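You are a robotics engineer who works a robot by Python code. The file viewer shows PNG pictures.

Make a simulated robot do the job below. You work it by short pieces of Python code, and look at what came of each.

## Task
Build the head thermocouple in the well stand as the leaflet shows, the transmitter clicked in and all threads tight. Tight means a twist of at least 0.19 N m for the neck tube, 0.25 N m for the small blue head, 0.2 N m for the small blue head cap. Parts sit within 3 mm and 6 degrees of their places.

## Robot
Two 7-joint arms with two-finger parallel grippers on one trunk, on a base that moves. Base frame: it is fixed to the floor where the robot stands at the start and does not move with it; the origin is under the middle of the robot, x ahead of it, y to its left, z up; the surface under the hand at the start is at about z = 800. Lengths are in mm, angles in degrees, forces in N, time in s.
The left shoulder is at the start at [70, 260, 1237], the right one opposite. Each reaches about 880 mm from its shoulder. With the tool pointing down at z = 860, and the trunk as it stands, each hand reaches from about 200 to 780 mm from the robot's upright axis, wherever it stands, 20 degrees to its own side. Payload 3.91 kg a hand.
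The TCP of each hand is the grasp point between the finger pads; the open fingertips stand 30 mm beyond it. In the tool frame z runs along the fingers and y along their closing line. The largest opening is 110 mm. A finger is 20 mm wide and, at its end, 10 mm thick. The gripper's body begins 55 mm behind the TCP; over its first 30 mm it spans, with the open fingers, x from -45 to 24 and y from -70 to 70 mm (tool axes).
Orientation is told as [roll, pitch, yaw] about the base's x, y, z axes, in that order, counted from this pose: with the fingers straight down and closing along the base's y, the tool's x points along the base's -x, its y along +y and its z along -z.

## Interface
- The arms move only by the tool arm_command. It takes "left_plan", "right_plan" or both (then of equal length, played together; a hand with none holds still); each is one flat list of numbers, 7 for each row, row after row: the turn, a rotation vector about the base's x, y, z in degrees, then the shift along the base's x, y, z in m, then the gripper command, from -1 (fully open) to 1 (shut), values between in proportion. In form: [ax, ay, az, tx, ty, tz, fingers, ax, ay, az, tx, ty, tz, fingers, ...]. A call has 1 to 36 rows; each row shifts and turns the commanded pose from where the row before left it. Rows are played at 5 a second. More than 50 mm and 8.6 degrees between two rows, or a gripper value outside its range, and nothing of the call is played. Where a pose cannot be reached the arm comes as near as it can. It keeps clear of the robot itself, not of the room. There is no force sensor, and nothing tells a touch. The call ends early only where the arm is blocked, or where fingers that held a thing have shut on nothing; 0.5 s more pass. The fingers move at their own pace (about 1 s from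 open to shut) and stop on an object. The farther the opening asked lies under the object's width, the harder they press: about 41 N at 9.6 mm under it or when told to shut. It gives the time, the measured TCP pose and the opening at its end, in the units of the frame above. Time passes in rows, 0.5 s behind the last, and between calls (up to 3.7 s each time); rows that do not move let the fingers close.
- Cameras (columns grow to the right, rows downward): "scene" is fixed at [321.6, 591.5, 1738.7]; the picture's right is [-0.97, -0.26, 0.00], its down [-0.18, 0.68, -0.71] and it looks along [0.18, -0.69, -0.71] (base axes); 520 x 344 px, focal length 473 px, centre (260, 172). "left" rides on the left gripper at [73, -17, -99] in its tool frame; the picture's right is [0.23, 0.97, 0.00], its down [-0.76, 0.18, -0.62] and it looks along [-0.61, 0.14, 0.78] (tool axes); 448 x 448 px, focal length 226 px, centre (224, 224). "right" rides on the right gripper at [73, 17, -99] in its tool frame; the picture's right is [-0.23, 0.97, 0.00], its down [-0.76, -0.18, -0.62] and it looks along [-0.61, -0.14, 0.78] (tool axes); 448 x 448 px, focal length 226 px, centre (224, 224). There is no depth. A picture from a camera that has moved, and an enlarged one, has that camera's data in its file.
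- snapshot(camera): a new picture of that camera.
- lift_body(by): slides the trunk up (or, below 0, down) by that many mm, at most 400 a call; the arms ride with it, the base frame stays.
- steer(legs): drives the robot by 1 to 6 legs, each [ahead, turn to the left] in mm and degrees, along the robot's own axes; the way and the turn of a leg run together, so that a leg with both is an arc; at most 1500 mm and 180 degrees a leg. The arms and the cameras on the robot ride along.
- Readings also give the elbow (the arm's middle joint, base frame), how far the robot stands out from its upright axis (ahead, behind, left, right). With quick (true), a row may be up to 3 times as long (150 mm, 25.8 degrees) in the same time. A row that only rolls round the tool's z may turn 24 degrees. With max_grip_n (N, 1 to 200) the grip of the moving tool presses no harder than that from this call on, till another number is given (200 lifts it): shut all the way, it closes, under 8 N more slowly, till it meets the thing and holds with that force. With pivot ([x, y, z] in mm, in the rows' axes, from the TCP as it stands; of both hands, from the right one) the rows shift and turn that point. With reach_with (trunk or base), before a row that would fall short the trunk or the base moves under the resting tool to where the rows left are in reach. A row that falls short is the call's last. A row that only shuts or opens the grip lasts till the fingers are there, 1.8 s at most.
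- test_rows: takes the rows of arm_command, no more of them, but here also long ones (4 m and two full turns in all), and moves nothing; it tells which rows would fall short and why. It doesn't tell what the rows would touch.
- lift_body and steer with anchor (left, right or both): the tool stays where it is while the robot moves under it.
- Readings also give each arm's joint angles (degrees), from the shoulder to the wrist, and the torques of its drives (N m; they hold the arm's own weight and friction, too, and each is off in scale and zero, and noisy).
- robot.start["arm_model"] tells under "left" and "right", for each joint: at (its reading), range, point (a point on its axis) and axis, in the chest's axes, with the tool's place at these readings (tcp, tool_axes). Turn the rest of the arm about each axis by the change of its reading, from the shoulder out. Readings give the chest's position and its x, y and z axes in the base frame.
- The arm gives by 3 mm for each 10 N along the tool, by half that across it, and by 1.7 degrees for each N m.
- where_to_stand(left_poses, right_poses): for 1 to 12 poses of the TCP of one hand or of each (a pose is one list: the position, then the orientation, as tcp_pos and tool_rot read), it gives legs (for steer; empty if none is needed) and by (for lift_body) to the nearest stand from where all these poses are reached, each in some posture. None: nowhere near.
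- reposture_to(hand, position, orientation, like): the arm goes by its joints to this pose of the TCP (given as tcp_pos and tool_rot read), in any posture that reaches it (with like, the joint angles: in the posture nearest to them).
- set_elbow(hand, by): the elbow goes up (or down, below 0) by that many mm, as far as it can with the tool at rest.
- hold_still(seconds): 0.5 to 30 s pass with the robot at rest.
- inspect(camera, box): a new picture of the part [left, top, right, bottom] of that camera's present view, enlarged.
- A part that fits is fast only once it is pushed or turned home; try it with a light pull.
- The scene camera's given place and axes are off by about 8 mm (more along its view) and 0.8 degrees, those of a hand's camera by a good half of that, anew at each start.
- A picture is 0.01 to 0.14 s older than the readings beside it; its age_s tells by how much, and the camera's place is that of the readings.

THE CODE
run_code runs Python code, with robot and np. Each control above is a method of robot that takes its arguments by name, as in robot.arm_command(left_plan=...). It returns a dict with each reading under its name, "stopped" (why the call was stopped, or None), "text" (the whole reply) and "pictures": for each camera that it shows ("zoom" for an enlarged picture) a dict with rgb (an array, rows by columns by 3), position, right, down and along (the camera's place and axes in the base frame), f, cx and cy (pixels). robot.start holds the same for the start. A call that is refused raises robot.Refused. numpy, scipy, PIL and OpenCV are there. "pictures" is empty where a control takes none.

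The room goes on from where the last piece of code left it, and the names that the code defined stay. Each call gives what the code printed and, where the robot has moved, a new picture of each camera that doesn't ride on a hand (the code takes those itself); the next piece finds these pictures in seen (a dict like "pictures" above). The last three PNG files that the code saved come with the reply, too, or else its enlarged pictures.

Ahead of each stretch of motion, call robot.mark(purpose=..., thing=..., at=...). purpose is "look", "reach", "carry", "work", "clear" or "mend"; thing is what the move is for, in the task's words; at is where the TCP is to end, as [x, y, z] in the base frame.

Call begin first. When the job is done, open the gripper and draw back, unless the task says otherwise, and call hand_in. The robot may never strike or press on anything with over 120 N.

Request:
begin()

```text
The code runs in /workdir/runs/start0.
clock: 0.0
left_tcp_pos: [415.0, 458.5, 1116.3]
left_tool_rot: [0.0, -0.2, -0.5]
left_grip_width: 109.9
left_joint angles: [-18.2, 124.7, 20.4, 123.6, -68.3, 24.8, 140.1]
left_joint torques: [11.13, 13.72, 6.46, -2.04, -0.05, 0.09, 0.07]
left_elbow: [167.5, 564.2, 1437.8]
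right_tcp_pos: [336.7, -209.7, 1194.4]
right_tool_rot: [0.9, 0.1, -1.8]
right_grip_width: 110.2
right_joint angles: [132.8, 37.6, -82.2, 146.3, -76.0, 44.7, -151.0]
right_joint torques: [12.31, -5.69, 5.24, 18.56, -0.14, -0.1, 0.13]
right_elbow: [299.5, -466.2, 1455.1]
trunk travel left (down, up): [-747.0, 193.0]
robot x, y, heading: [-3.6, 0.4, -0.1]
stands out: [468.0, 283.0, 649.0, 535.0]
chest position: [29.6, -0.1, 1240.6]
chest axes: [[0.9997, -0.0002, -0.0237], [0.0002, 1.0, -0.0001], [0.0237, 0.0001, 0.9997]]
at 0 s; pictures: scene
```

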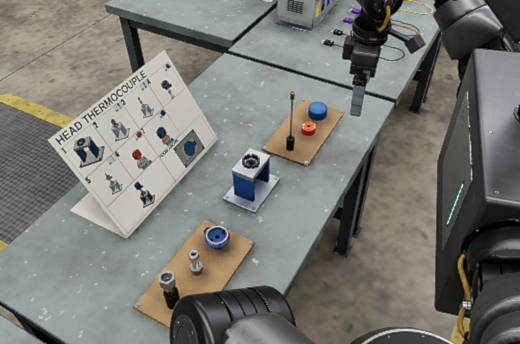

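```python
from PIL import Image
import json
print(robot.start.keys())
print(robot.start['arm_model'])
def save(p,name):
    Image.fromarray(np.asarray(p['rgb']).astype(np.uint8)).save(name)
r=robot.inspect(camera='scene',box=[40,40,230,240])
z=r['pictures']['zoom']; print(z['rgb'].shape, {k:v for k,v in z.items() if k!='rgb'}); save(z,'a.png')
print(r['text'])
```

```text
dict_keys(['stopped', 'text', 'clock', 'left_tcp_pos', 'left_tool_rot', 'left_grip_width', 'left_joint angles', 'left_joint torques', 'left_elbow', 'right_tcp_pos', 'right_tool_rot', 'right_grip_width', 'right_joint angles', 'right_joint torques', 'right_elbow', 'trunk travel left (down, up)', 'robot x, y, heading', 'stands out', 'chest position', 'chest axes', 'pictures', 'arm_model'])
{'left': {'at': [-18.22, 124.7, 20.36, 123.59, -68.26, 24.78, 140.08], 'range': [[-66.0, 170.0], [-23.0, 147.0], [-147.0, 147.0], [2.0, 144.0], [-84.0, 84.0], [-115.0, 115.0], [-172.0, 172.0]], 'point': [[40.7, 187.7, -3.1], [40.7, 260.0, -3.1], [59.4, 353.3, 58.8], [133.6, 564.9, 203.2], [323.0, 439.0, 147.7], [351.7, 459.6, 78.7], [354.5, 459.6, 23.8]], 'axis': [[0.0, -1.0, -0.0001], [0.957, 0.0, -0.29], [-0.1651, -0.822, -0.545], [0.1095, 0.5339, -0.8384], [-0.6798, -0.5752, -0.455], [-0.6331, 0.7734, -0.032], [-0.0513, -0.0007, 0.9987]], 'slides': [False, False, False, False, False, False, False], 'tcp': [361.4, 459.7, -111.1], 'tool_axes': [[-0.9986, 0.0102, -0.0513], [0.0102, 0.9999, 0.0012], [0.0513, 0.0007, -0.9987]]}, 'right': {'at': [132.76, 37.61, -82.16, 146.27, -75.99, 44.74, -150.95], 'range': [[-66.0, 170.0], [-23.0, 147.0], [-147.0, 147.0], [2.0, 144.0], [-84.0, 84.0], [-115.0, 115.0], [-172.0, 172.0]], 'point': [[40.7, -187.9, -3.1], [40.7, -260.3, -3.1], [105.3, -329.6, 59.4], [266.4, -466.9, 221.6], [218.9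, -238.3, 204.9], [269.9, -212.4, 152.6], [272.5, -211.6, 97.6]], 'axis': [[0.0, -1.0, -0.0001], [0.6961, 0.0001, -0.7179], [0.5687, -0.6104, 0.5514], [-0.7494, -0.1081, 0.6532], [0.5978, 0.3137, 0.7377], [-0.4576, 0.8891, -0.0072], [0.0467, 0.0159, -0.9988]], 'slides': [False, False, False, False, False, False, False], 'tcp': [278.8, -209.4, -37.2], 'tool_axes': [[-0.9984, 0.0319, -0.0462], [0.0311, 0.9994, 0.0174], [0.0467, 0.0159, -0.9988]]}}
(344, 520, 3) {'position': array([ 321.6,  591.5, 1738.7]), 'right': array([-0.9665, -0.2568,  0.    ]), 'down': array([-0.1811,  0.6817, -0.7088]), 'along': array([ 0.182 , -0.6851, -0.7054]), 'f': 812.8, 'cx': 447.2, 'cy': 227.0, 'age_s': 0.102}
1.72 times; it has an f, cx and cy of its own
at 0 s; pictures: a.png
```

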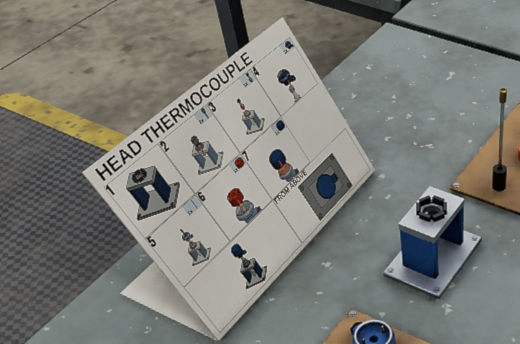

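```python
def zoom(cam,box):
    return robot.inspect(camera=cam,box=box)['pictures']['zoom']
def montage(ps,name,cols=2,scale=1):
    ims=[np.asarray(p['rgb']).astype(np.uint8) if isinstance(p,dict) else p for p in ps]
    h=max(i.shape[0] for i in ims); w=max(i.shape[1] for i in ims)
    rows=(len(ims)+cols-1)//cols
    M=np.zeros((rows*h,cols*w,3),np.uint8)
    for k,i in enumerate(ims):
        M[(k//cols)*h:(k//cols)*h+i.shape[0],(k%cols)*w:(k%cols)*w+i.shape[1]]=i
    im=Image.fromarray(M)
    if scale!=1: im=im.resize((int(im.width*scale),int(im.height*scale)),Image.LANCZOS)
    im.save(name)
def cb(cx,cy,w=78):
    h=w*344/520
    return [cx-w/2,cy-h/2,cx+w/2,cy+h/2]
montage([zoom('scene',cb(*c)) for c in [(88,150),(120,125),(146,103),(168,85)]],'a.png',scale=1.5)
montage([zoom('scene',cb(*c)) for c in [(112,182),(140,155),(165,133),(147,195)]],'b.png',scale=1.5)
montage([zoom('scene',cb(*c)) for c in [(187,148),(252,180,110),(305,125,130),(195,265,150)]],'c.png',scale=1.5)
```

```text
at 0 s; pictures: a.png, b.png, c.png
```

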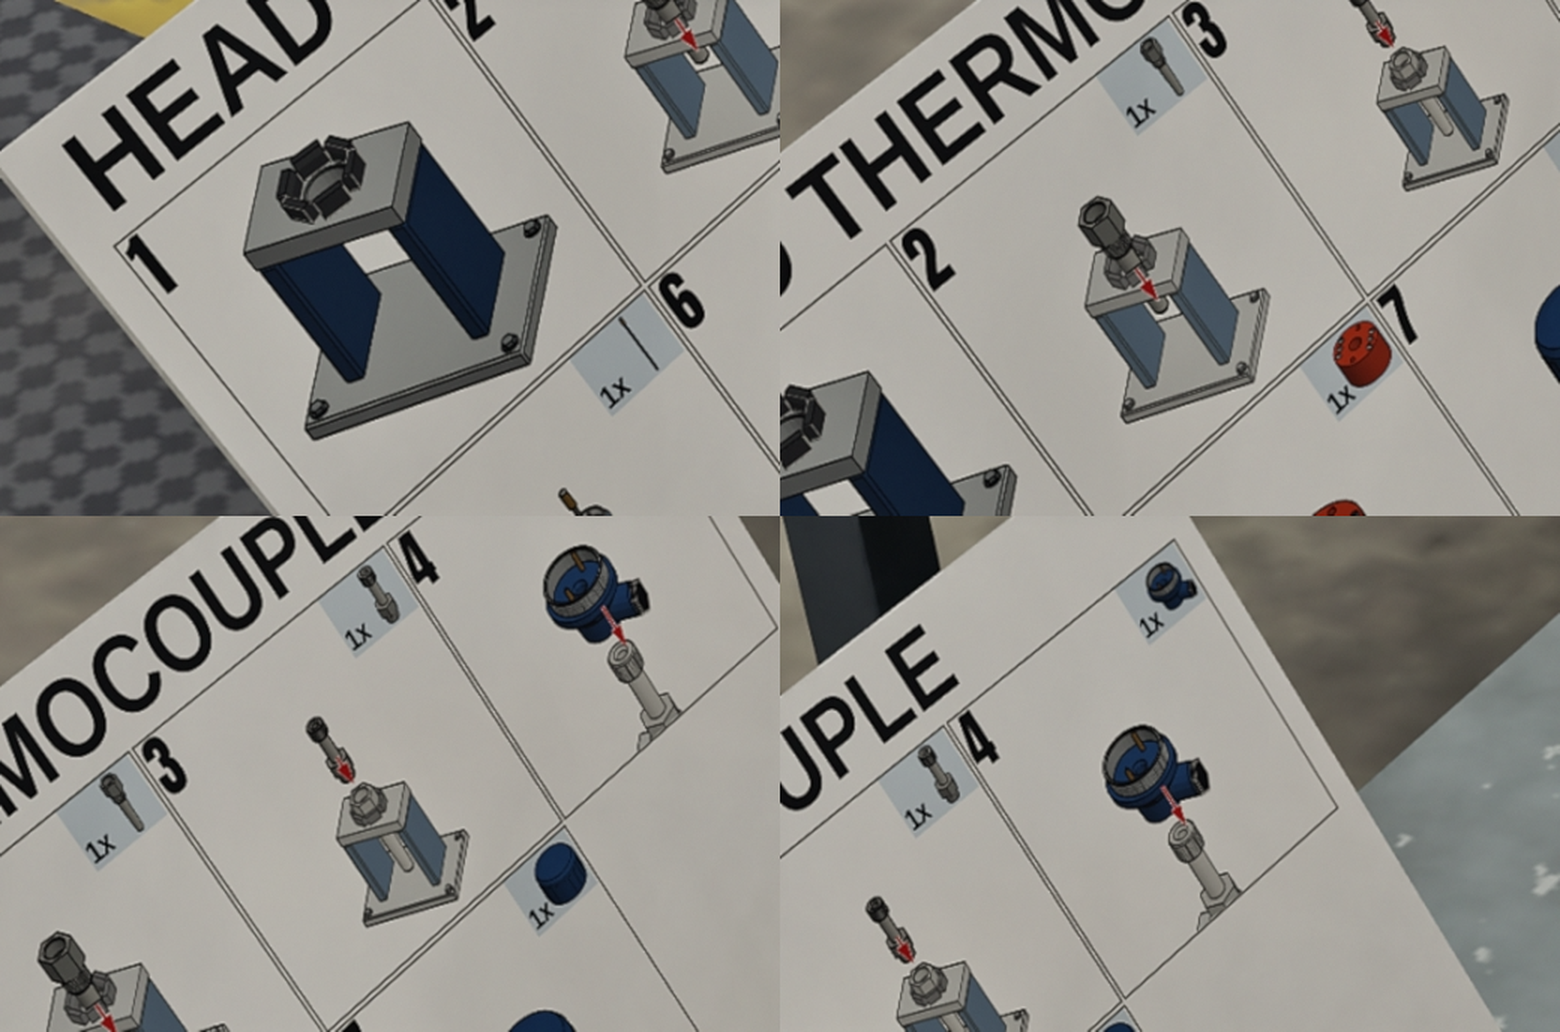

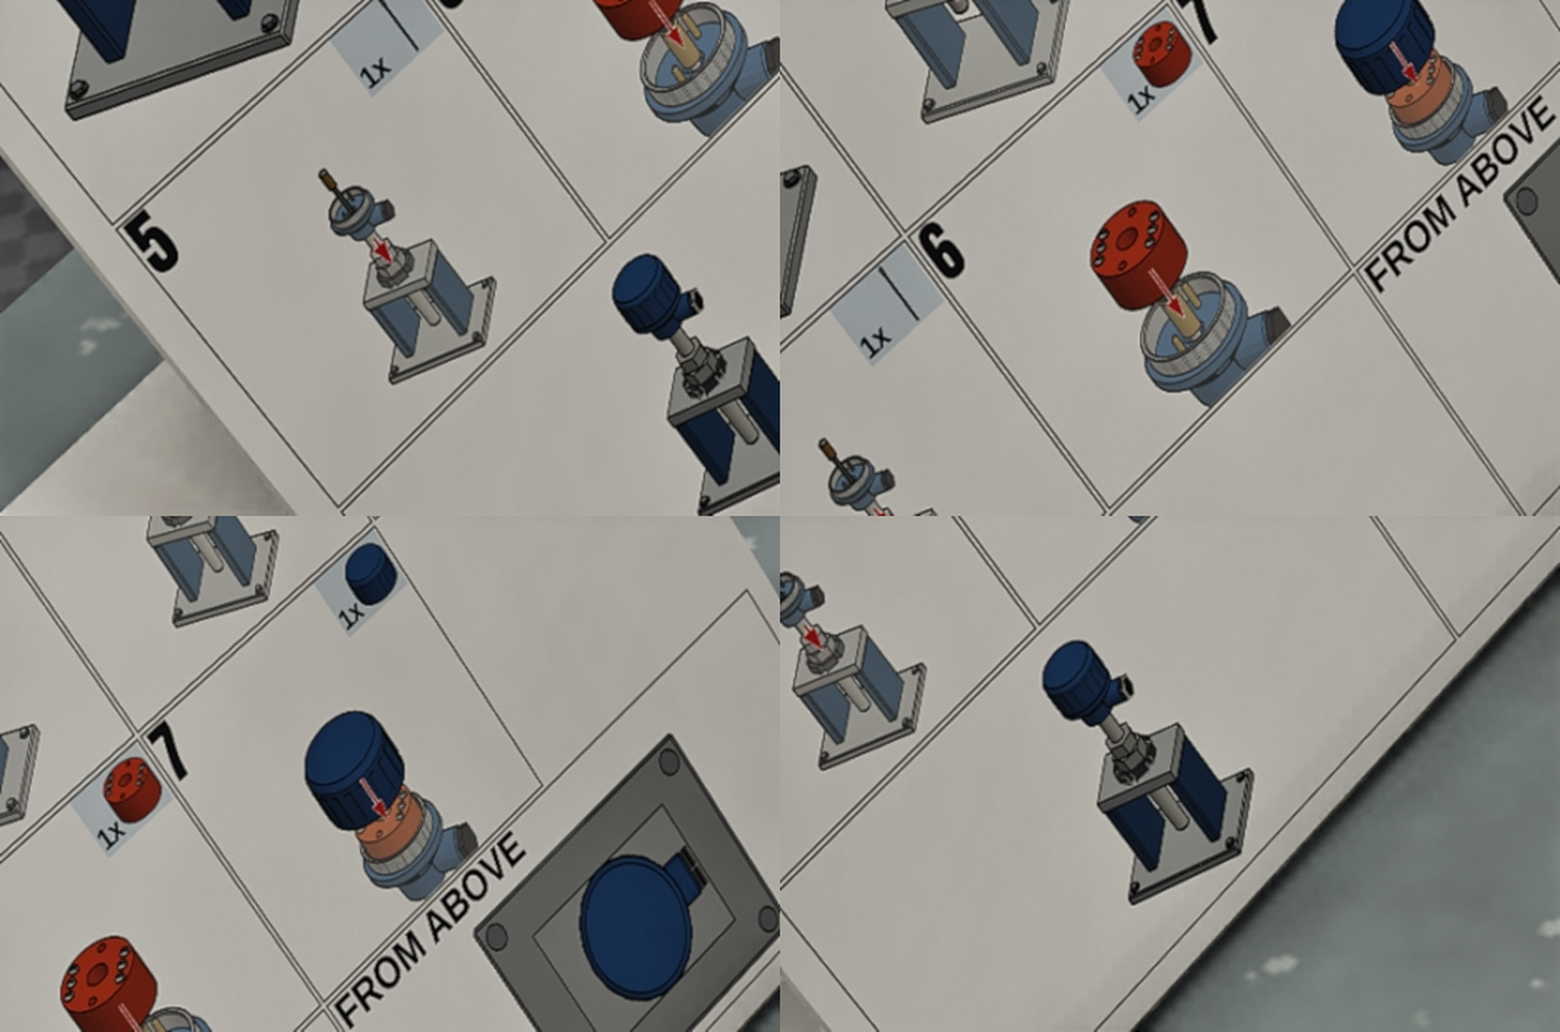

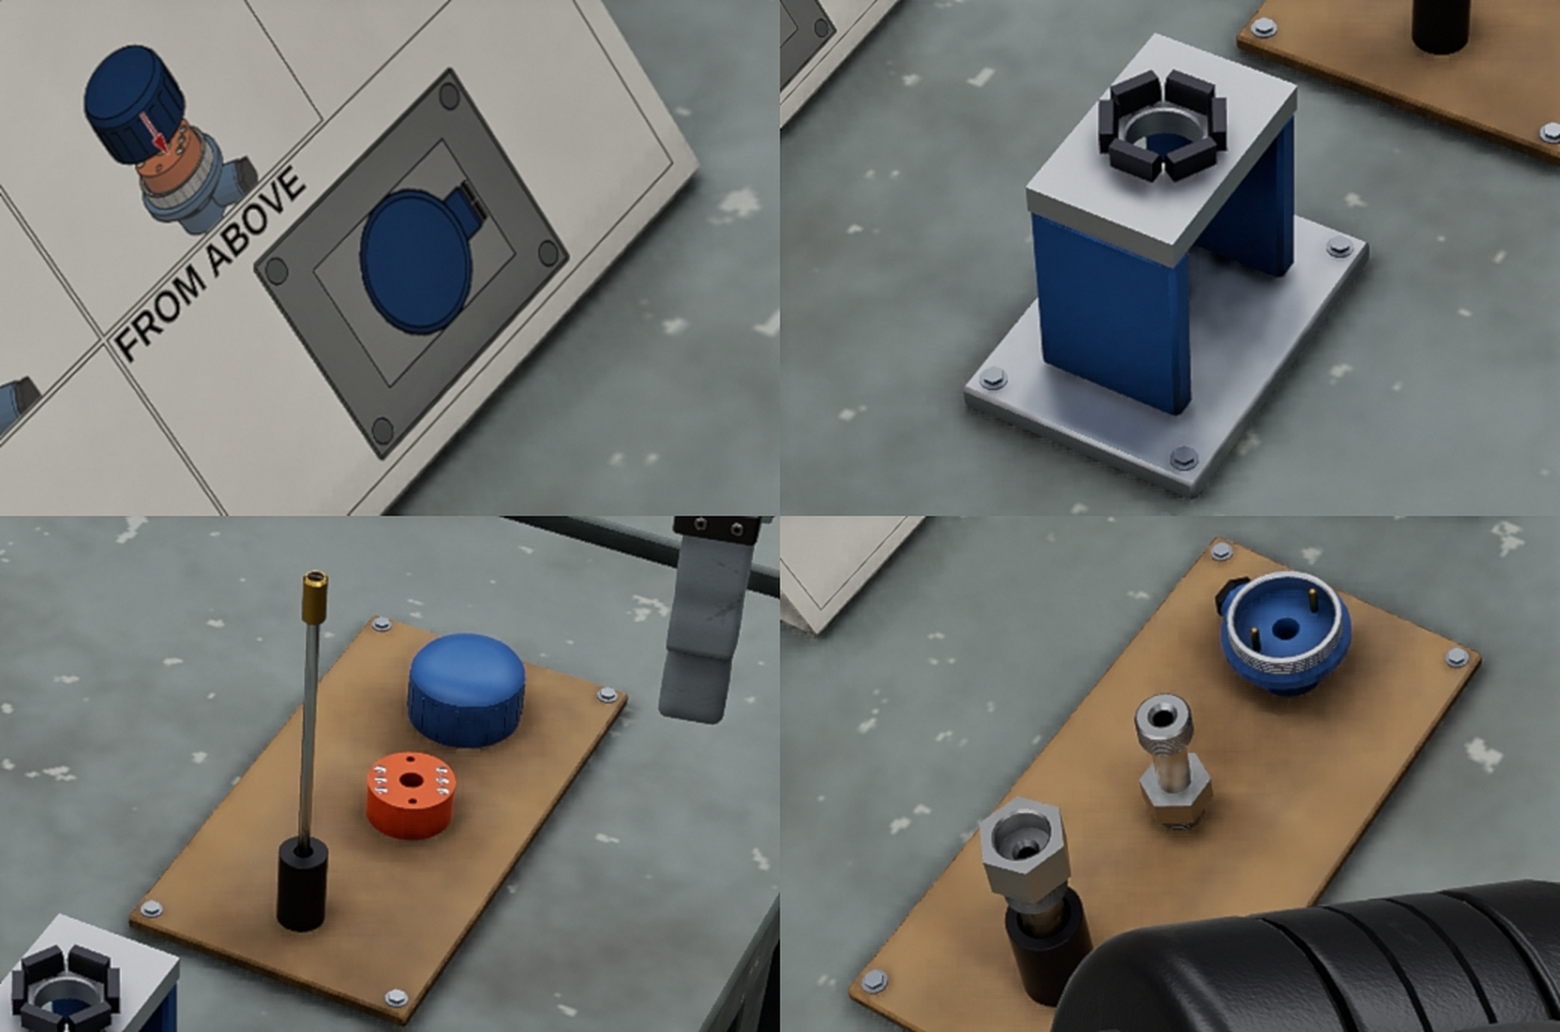

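```python
L0=robot.snapshot(camera='left')['pictures']['left']; R0=robot.snapshot(camera='right')['pictures']['right']; S0=robot.snapshot(camera='scene')['pictures']['scene']
for p in (L0,R0,S0): print({k:v for k,v in p.items() if k!='rgb'})
montage([L0],'a.png',cols=1,scale=2); montage([R0],'b.png',cols=1,scale=2); montage([S0],'c.png',cols=1,scale=2.5)
```

```text
{'position': array([ 342.7,  444.2, 1214.2]), 'right': array([-0.2163,  0.9764,  0.0031]), 'down': array([0.7622, 0.1668, 0.6255]), 'along': array([ 0.6102,  0.1377, -0.7802]), 'f': 225.6, 'cx': 224.0, 'cy': 224.0, 'age_s': 0.104}
{'position': array([ 263.3, -190.1, 1293.6]), 'right': array([0.2572, 0.9662, 0.015 ]), 'down': array([ 0.7569, -0.2112,  0.6185]), 'along': array([ 0.6007, -0.1478, -0.7857]), 'f': 225.6, 'cx': 224.0, 'cy': 224.0, 'age_s': 0.093}
{'position': array([ 321.6,  591.5, 1738.7]), 'right': array([-0.9665, -0.2568,  0.    ]), 'down': array([-0.1811,  0.6817, -0.7088]), 'along': array([ 0.182 , -0.6851, -0.7054]), 'f': 472.6, 'cx': 260.0, 'cy': 172.0, 'age_s': 0.102}
at 0 s; pictures: a.png, b.png, c.png
```

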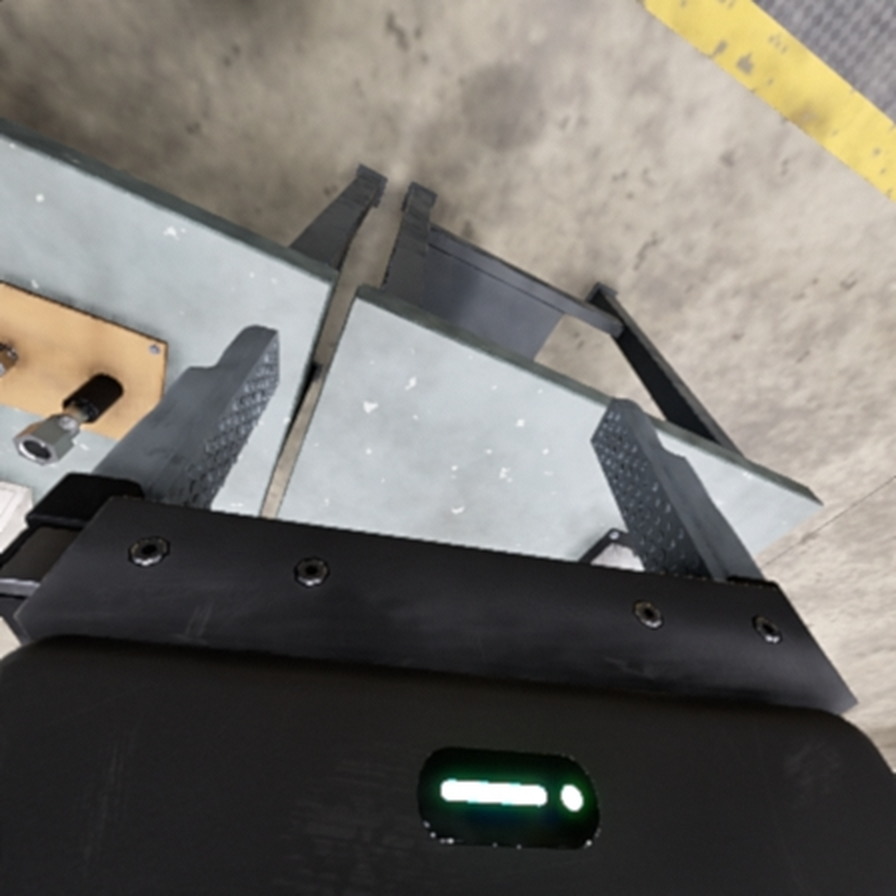

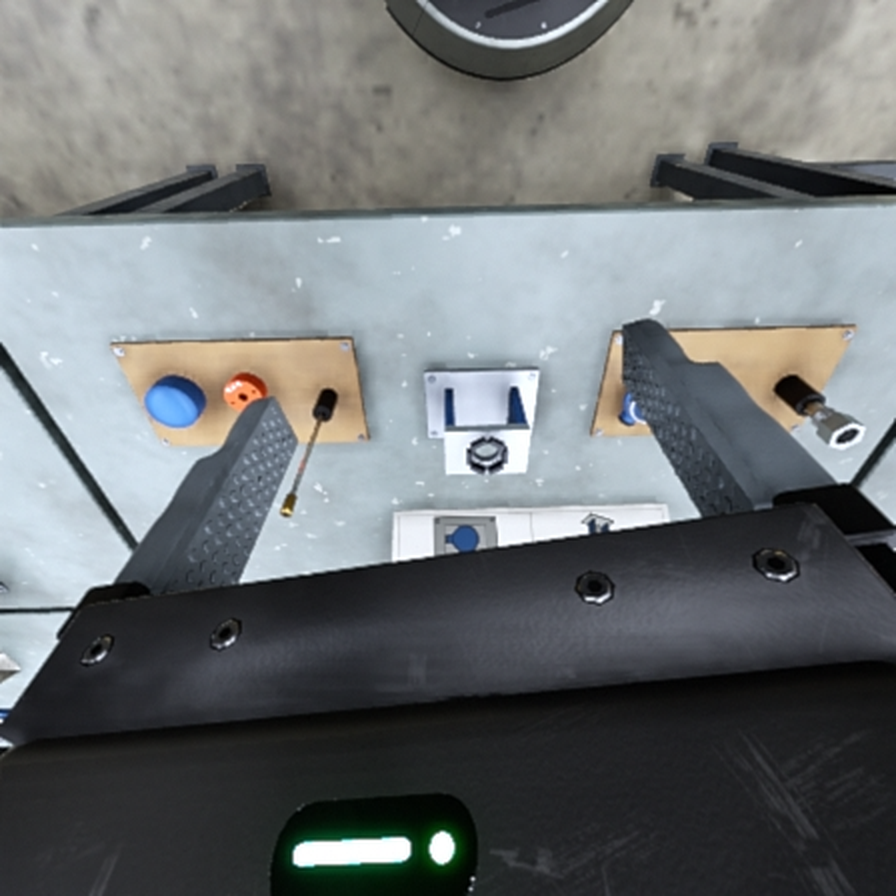

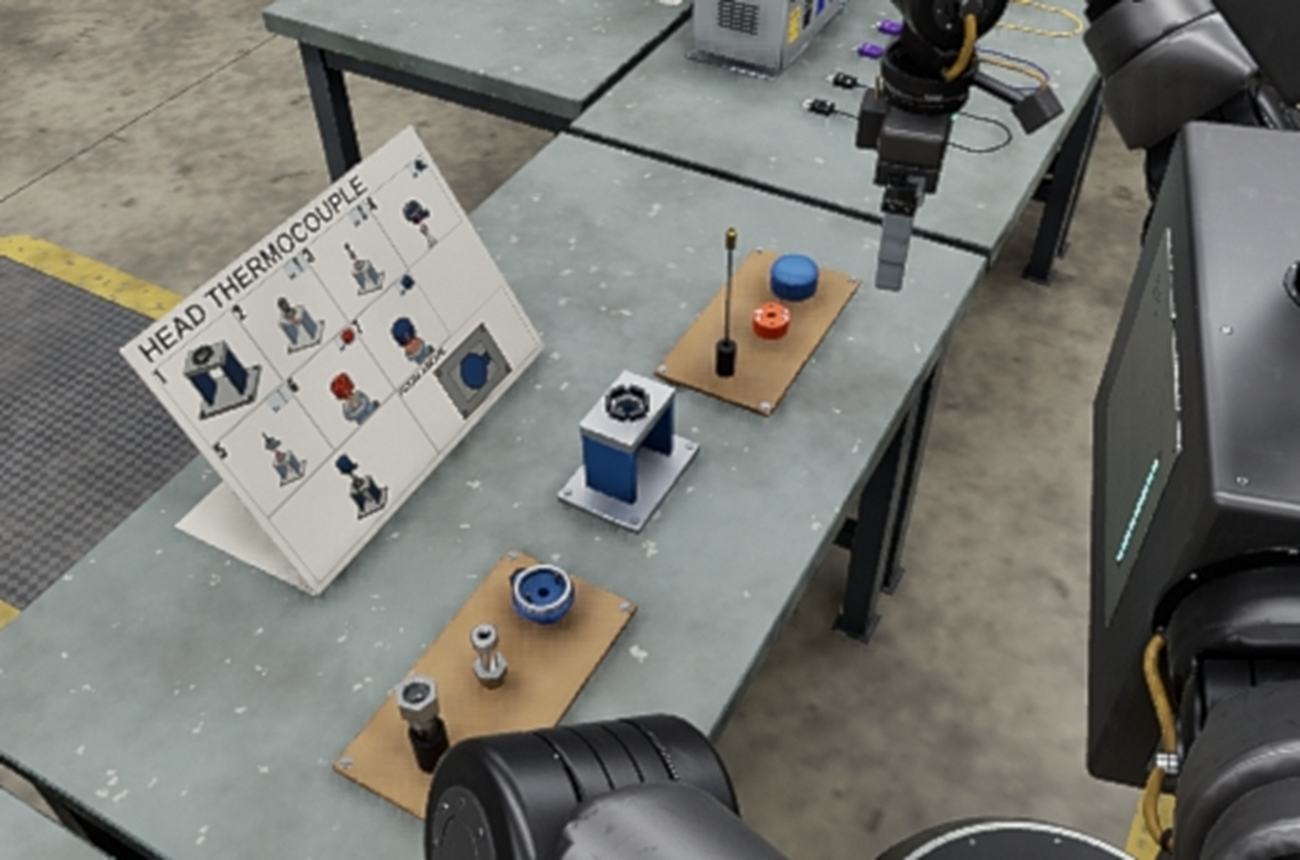

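```python
import time,cv2,pickle
from scipy.spatial.transform import Rotation as Rot
from scipy.optimize import least_squares
np.set_printoptions(precision=2,suppress=True,linewidth=160)
R_BASE=np.diag([-1.,1,-1])
def rotm(rpy): return Rot.from_euler('xyz',rpy,degrees=True).as_matrix()@R_BASE
def rpy_of(R): return Rot.from_matrix(R@R_BASE.T).as_euler('xyz',degrees=True)
VIEWS={}
def grab(cam,name,box=None,k=4):
    """hi-res mosaic of a camera's present view"""
    r=robot.snapshot(camera=cam); p=r['pictures'][cam]
    H,W=p['rgb'].shape[:2]
    big=cv2.resize(np.asarray(p['rgb']).astype(np.uint8),(W*k,H*k),interpolation=cv2.INTER_CUBIC)
    tw,th=W/k,H/k
    if box is None: box=[0,0,W,H]
    for i in range(k):
        for j in range(k):
            b=[j*tw,i*th,(j+1)*tw,(i+1)*th]
            if b[2]<=box[0] or b[0]>=box[2] or b[3]<=box[1] or b[1]>=box[3]: continue
            z=zoom(cam,b)
            s=z['f']/p['f']
            ox=p['cx']*k-z['cx']; oy=p['cy']*k-z['cy']
            if abs(s-k)>0.01 or abs(ox-j*W)>0.3 or abs(oy-i*H)>0.3: print('tile off',i,j,s,ox,oy)
            big[i*H:(i+1)*H,j*W:(j+1)*W]=z['rgb']
    v=dict(cam=cam,rgb=big,position=np.array(p['position']),right=np.array(p['right']),down=np.array(p['down']),along=np.array(p['along']),f=p['f']*k,cx=p['cx']*k,cy=p['cy']*k,read={a:b for a,b in r.items() if a not in('pictures',)})
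    VIEWS[name]=v
    return v
t=time.time()
v=grab('right','R0'); print(time.time()-t, v['read'])
v=grab('left','L0'); v=grab('scene','S0'); print(time.time()-t)
```

```text
4.240668296813965 {'stopped': None, 'text': 'taken', 'taken': ''}
12.01148509979248
at 0 s; pictures: 066_zoom.png, 067_zoom.png, 068_zoom.png
```

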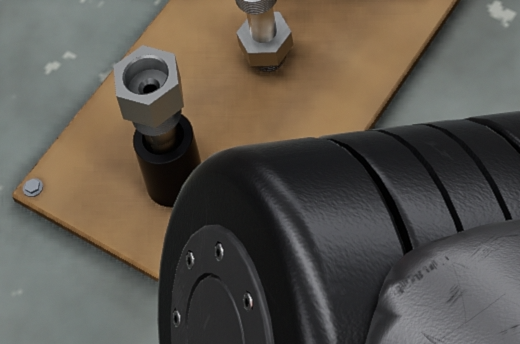

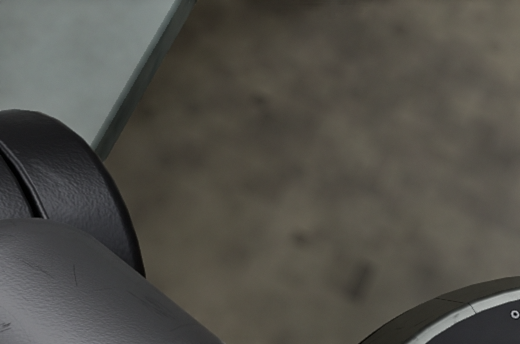

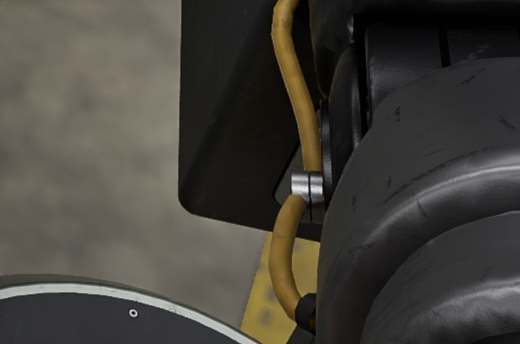

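```python
from PIL import ImageDraw
def grab(cam,name,box=None,k=6):
    r=robot.snapshot(camera=cam); p=r['pictures'][cam]
    H,W=p['rgb'].shape[:2]
    big=cv2.resize(np.asarray(p['rgb']).astype(np.uint8),(W*k,H*k),interpolation=cv2.INTER_CUBIC)
    tw,th=W/k,H/k
    if box is None: box=[0,0,W,H]
    nx=int(np.ceil((box[2]-box[0])/(tw-1))); ny=int(np.ceil((box[3]-box[1])/(th-1)))
    for i in range(ny):
        for j in range(nx):
            x0=min(box[0]+j*(tw-1),W-tw); y0=min(box[1]+i*(th-1),H-th)
            z=zoom(cam,[x0,y0,x0+tw,y0+th])
            s=p['f']*k/z['f']
            ox=p['cx']*k-z['cx']*s; oy=p['cy']*k-z['cy']*s
            M=np.array([[s,0,ox+0.5*s-0.5],[0,s,oy+0.5*s-0.5]])
            X0=max(0,int(np.ceil(ox))); Y0=max(0,int(np.ceil(oy))); X1=min(W*k,int(ox+W*s)); Y1=min(H*k,int(oy+H*s))
            M[0,2]-=X0; M[1,2]-=Y0
            big[Y0:Y1,X0:X1]=cv2.warpAffine(np.asarray(z['rgb']).astype(np.uint8),M,(X1-X0,Y1-Y0),flags=cv2.INTER_CUBIC,borderMode=cv2.BORDER_REPLICATE)
    v=dict(cam=cam,name=name,rgb=big,position=np.array(p['position']),right=np.array(p['right']),down=np.array(p['down']),along=np.array(p['along']),f=p['f']*k,cx=p['cx']*k,cy=p['cy']*k)
    v['state']={a:b for a,b in LAST.items() if a not in('pictures','text')}
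    VIEWS[name]=v
    return v
LAST=robot.start
def crop(v,cx,cy,w,h=None,out=760,pts=None,lines=None,gamma=1.0):
    if isinstance(v,str): v=VIEWS[v]
    h=h or w; s=out/w
    x0=cx-w/2;y0=cy-h/2
    M=np.array([[s,0,(0.5-x0)*s-0.5],[0,s,(0.5-y0)*s-0.5]])
    im=cv2.warpAffine(v['rgb'],M,(out,int(h*s)),flags=cv2.INTER_CUBIC if s>=0.7 else cv2.INTER_AREA)
    if gamma!=1: im=(255*(im/255.)**gamma).astype(np.uint8)
    im=np.ascontiguousarray(im)
    if lines is not None:
        for L in lines:
            col=(0,255,0)
            if isinstance(L,tuple): L,col=L
            q=((np.asarray(L)-[x0,y0])*s-0.5)
            cv2.polylines(im,[np.round(q*16).astype(np.int32)],False,col,1,cv2.LINE_AA,4)
    I=Image.fromarray(im); d=ImageDraw.Draw(I)
    step=[x for x in (5,10,20,50,100,200,500) if x*s>=55][0]
    for x in np.arange(np.ceil(x0/step)*step,x0+w,step):
        d.line([((x-x0)*s,0),((x-x0)*s,8)],fill=(255,255,0)); d.text(((x-x0)*s+2,8),str(int(x)),fill=(255,255,0),stroke_width=1,stroke_fill=(0,0,0))
        for y in np.arange(np.ceil(y0/step)*step,y0+h,step):
            d.point([((x-x0)*s+a,(y-y0)*s+b) for a,b in((0,0),(1,0),(-1,0),(0,1),(0,-1))],fill=(255,0,255))
    for y in np.arange(np.ceil(y0/step)*step,y0+h,step):
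        d.line([(0,(y-y0)*s),(8,(y-y0)*s)],fill=(255,255,0)); d.text((10,(y-y0)*s-5),str(int(y)),fill=(255,255,0),stroke_width=1,stroke_fill=(0,0,0))
    if pts is not None:
        for q in pts:
            a,b=(q[0]-x0)*s,(q[1]-y0)*s
            d.line([(a-5,b),(a+5,b)],fill=(255,0,0)); d.line([(a,b-5),(a,b+5)],fill=(255,0,0))
    return np.array(I)
grab('right','R0',[0,80,448,310]); grab('left','L0',[0,100,448,310]); grab('scene','S0',[40,30,400,344])
montage([crop('S0',1600,1250,1700,1500,out=1500)],'a.png',cols=1)
montage([crop('R0',950,1250,1400,700,out=1500),crop('R0',1990,1250,1400,700,out=1500)],'b.png',cols=1)
montage([crop('L0',350,1150,700,700,out=900)],'c.png',cols=1)
```

```text
at 0 s; pictures: a.png, b.png, c.png
```

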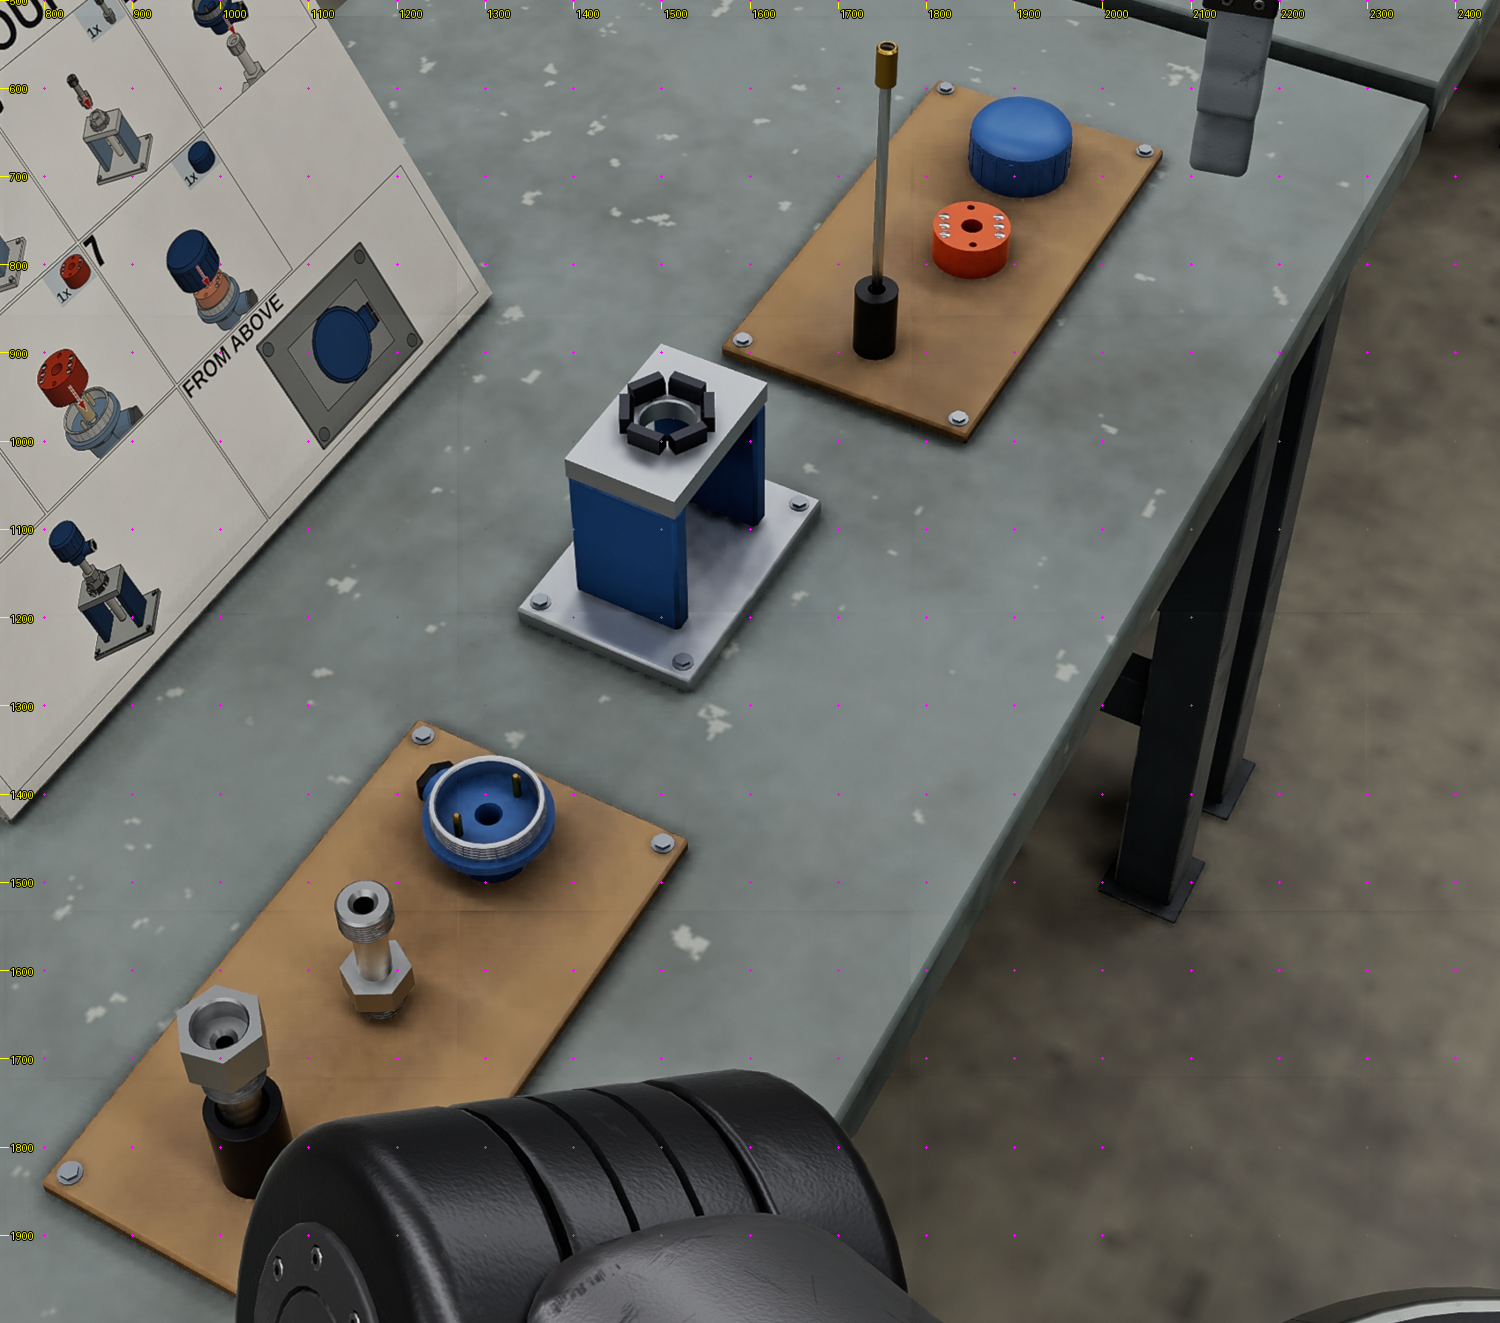

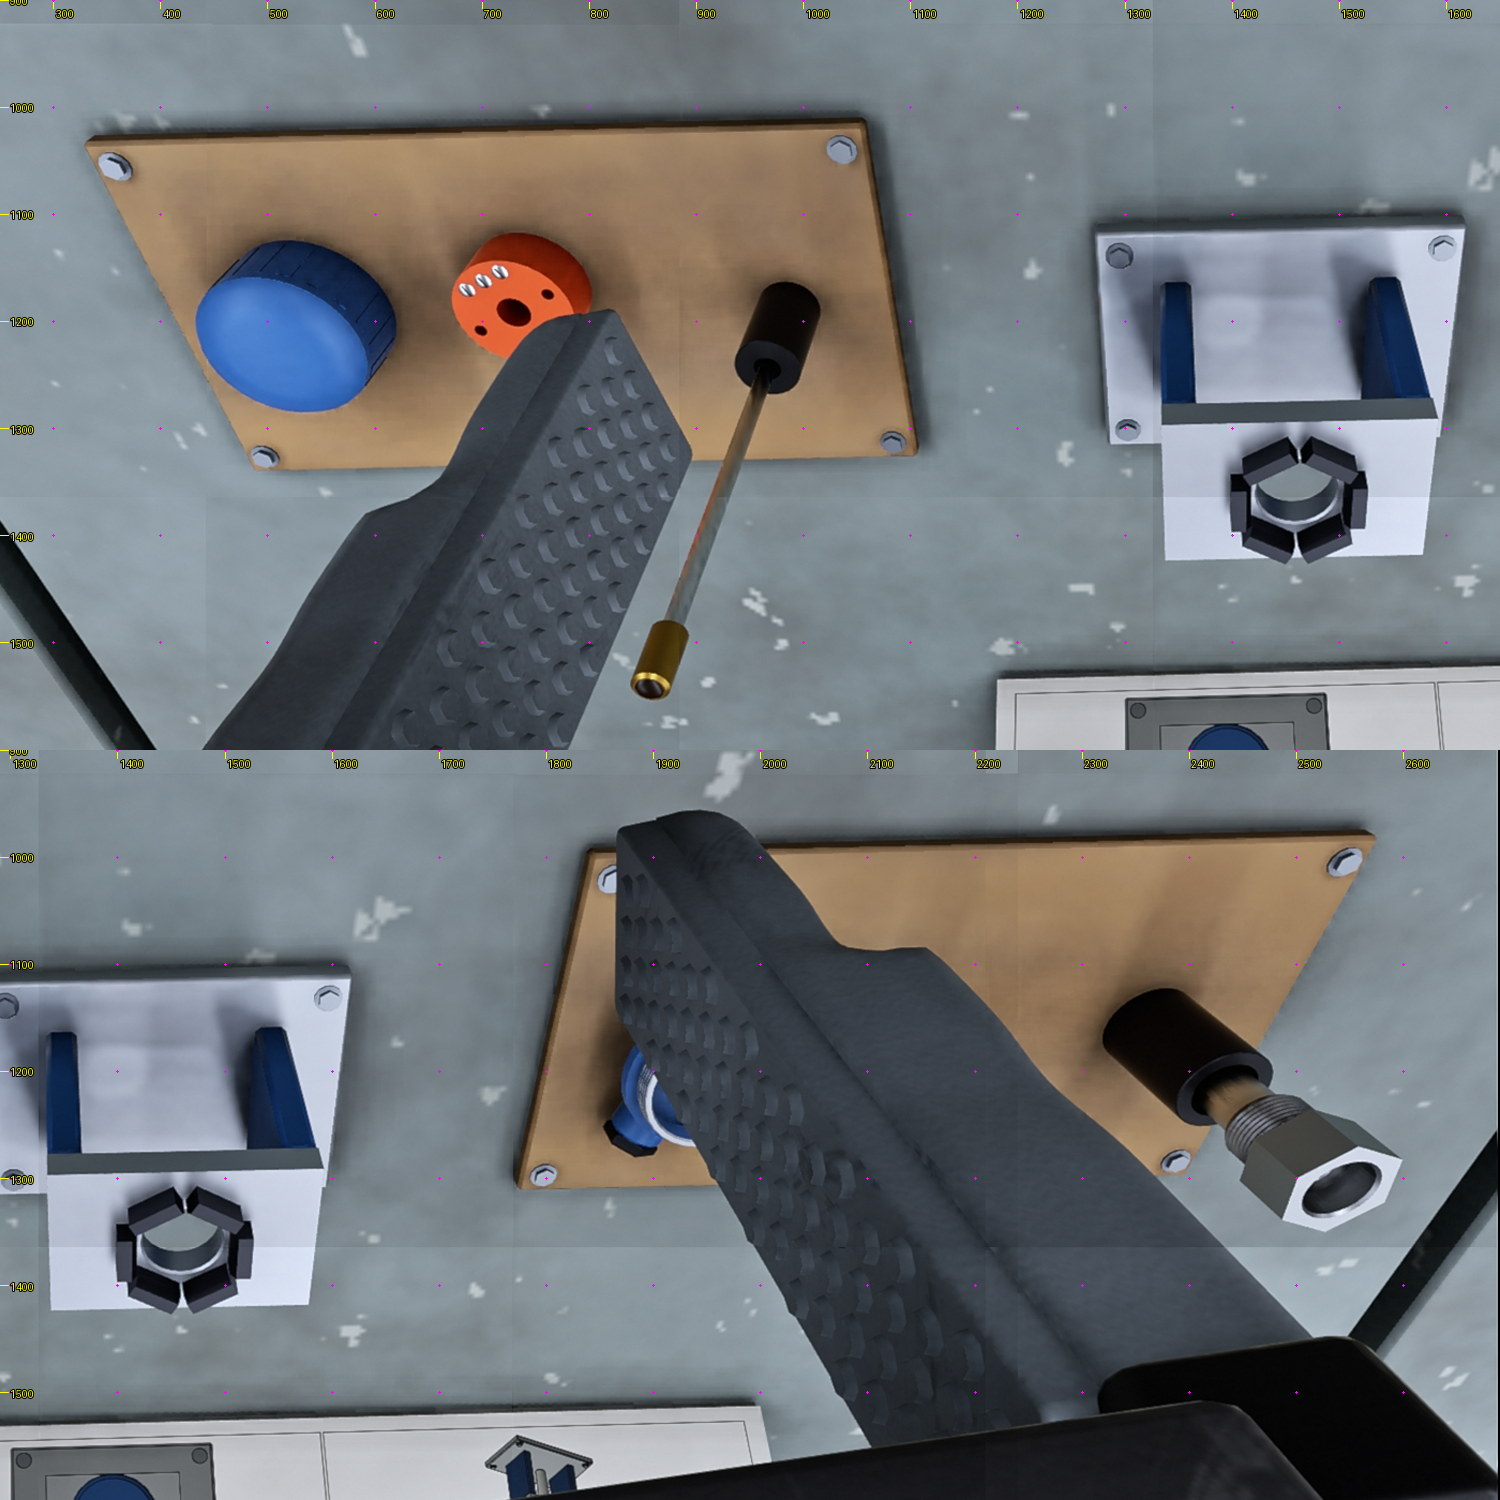

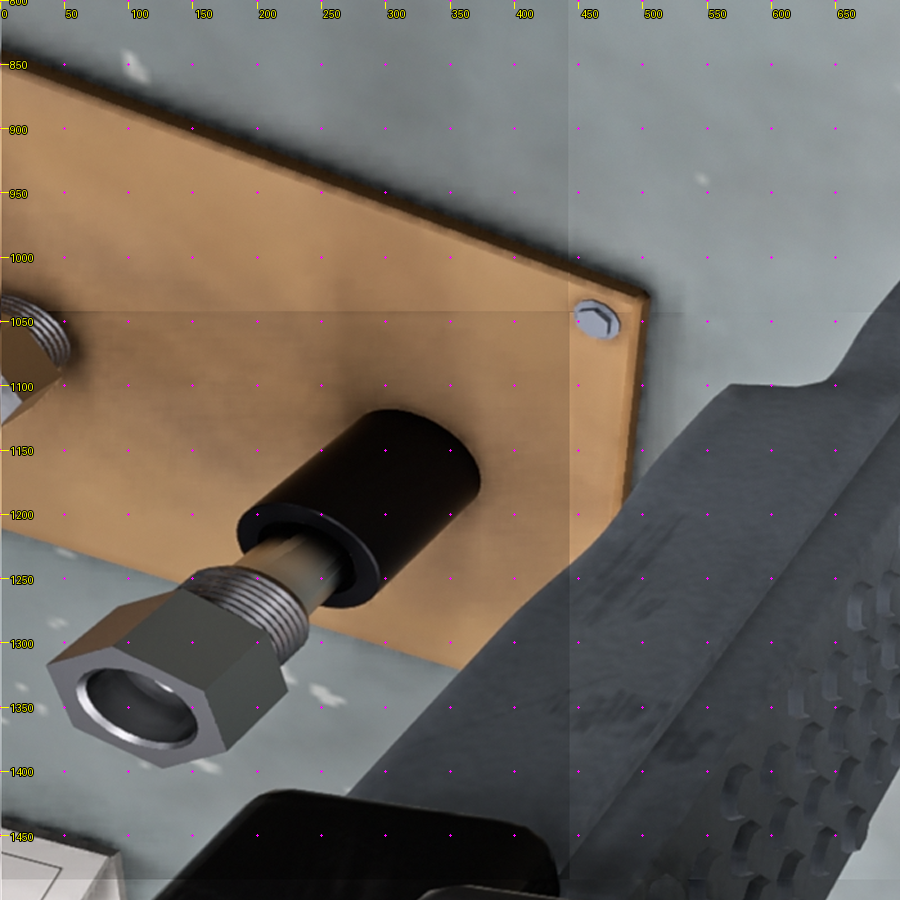

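```python
OBS={}
def s0(px,py): return (750+px*1700/1500,500+py*1700/1500)
def r0a(px,py): return (250+px*14/15,900+py*14/15)
def r0b(px,py): return (1290+px*14/15,900+(py-750)*14/15)
def l0(px,py): return (px*7/9,800+py*7/9)
OBS['S0']={'RTnr':s0(1145,149),'RTfr':s0(945,87),'RTfl':s0(743,338),'RTnl':s0(958,417),'Snr':s0(799,502),'Snl':s0(683,660),'Sfl':s0(540,600),
 'Tnr':s0(767,382),'Tnl':s0(675,501),'Tfl':s0(566,459),'Tfr':s0(661,345),'LTfr':s0(423,734),'LTnr':s0(662,842),'LTfl':s0(70,1171)}
OBS['R0']={'RTnr':r0a(113,167),'RTnl':r0a(841,150),'RTfr':r0a(263,458),'RTfl':r0a(893,443),'Snr':r0a(1118,256),'Snl':r0a(1442,249),'Sfr':r0a(1128,430),
 'Tnr':r0a(1162,424),'Tnl':r0a(1437,419),'Tfl':r0a(1423,554),'Tfr':r0a(1165,560),'LTnl':r0b(1346,863),'LTfl':r0b(1177,1162),'LTfr':r0b(544,1176)}
OBS['L0']={'LTnl':l0(595,321)}
def peek(vn,d=None,w=44,out=300,name='a.png',cols=5,gamma=1):
    d=d or OBS[vn]; ims=[]
    for k,q in d.items():
        v=VIEWS[vn]; s=out/w; x0=q[0]-w/2; y0=q[1]-w/2
        M=np.array([[s,0,(0.5-x0)*s-0.5],[0,s,(0.5-y0)*s-0.5]])
        im=cv2.warpAffine(v['rgb'],M,(out,out),flags=cv2.INTER_CUBIC)
        im=(255*(im/255.)**gamma).astype(np.uint8)
        I=Image.fromarray(im); dr=ImageDraw.Draw(I); c=out/2
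        dr.line([(c-7,c),(c+7,c)],fill=(255,0,0)); dr.line([(c,c-7),(c,c+7)],fill=(255,0,0))
        dr.text((3,3),f'{vn} {k} {q[0]:.1f},{q[1]:.1f}',fill=(255,255,0),stroke_width=1,stroke_fill=(0,0,0))
        ims.append(np.array(I))
    if name: montage(ims,name,cols=cols)
    return ims
peek('S0'); montage(peek('R0',name=None)+peek('L0',name=None),'b.png',cols=5)
```

```text
at 0 s; pictures: a.png, b.png
```

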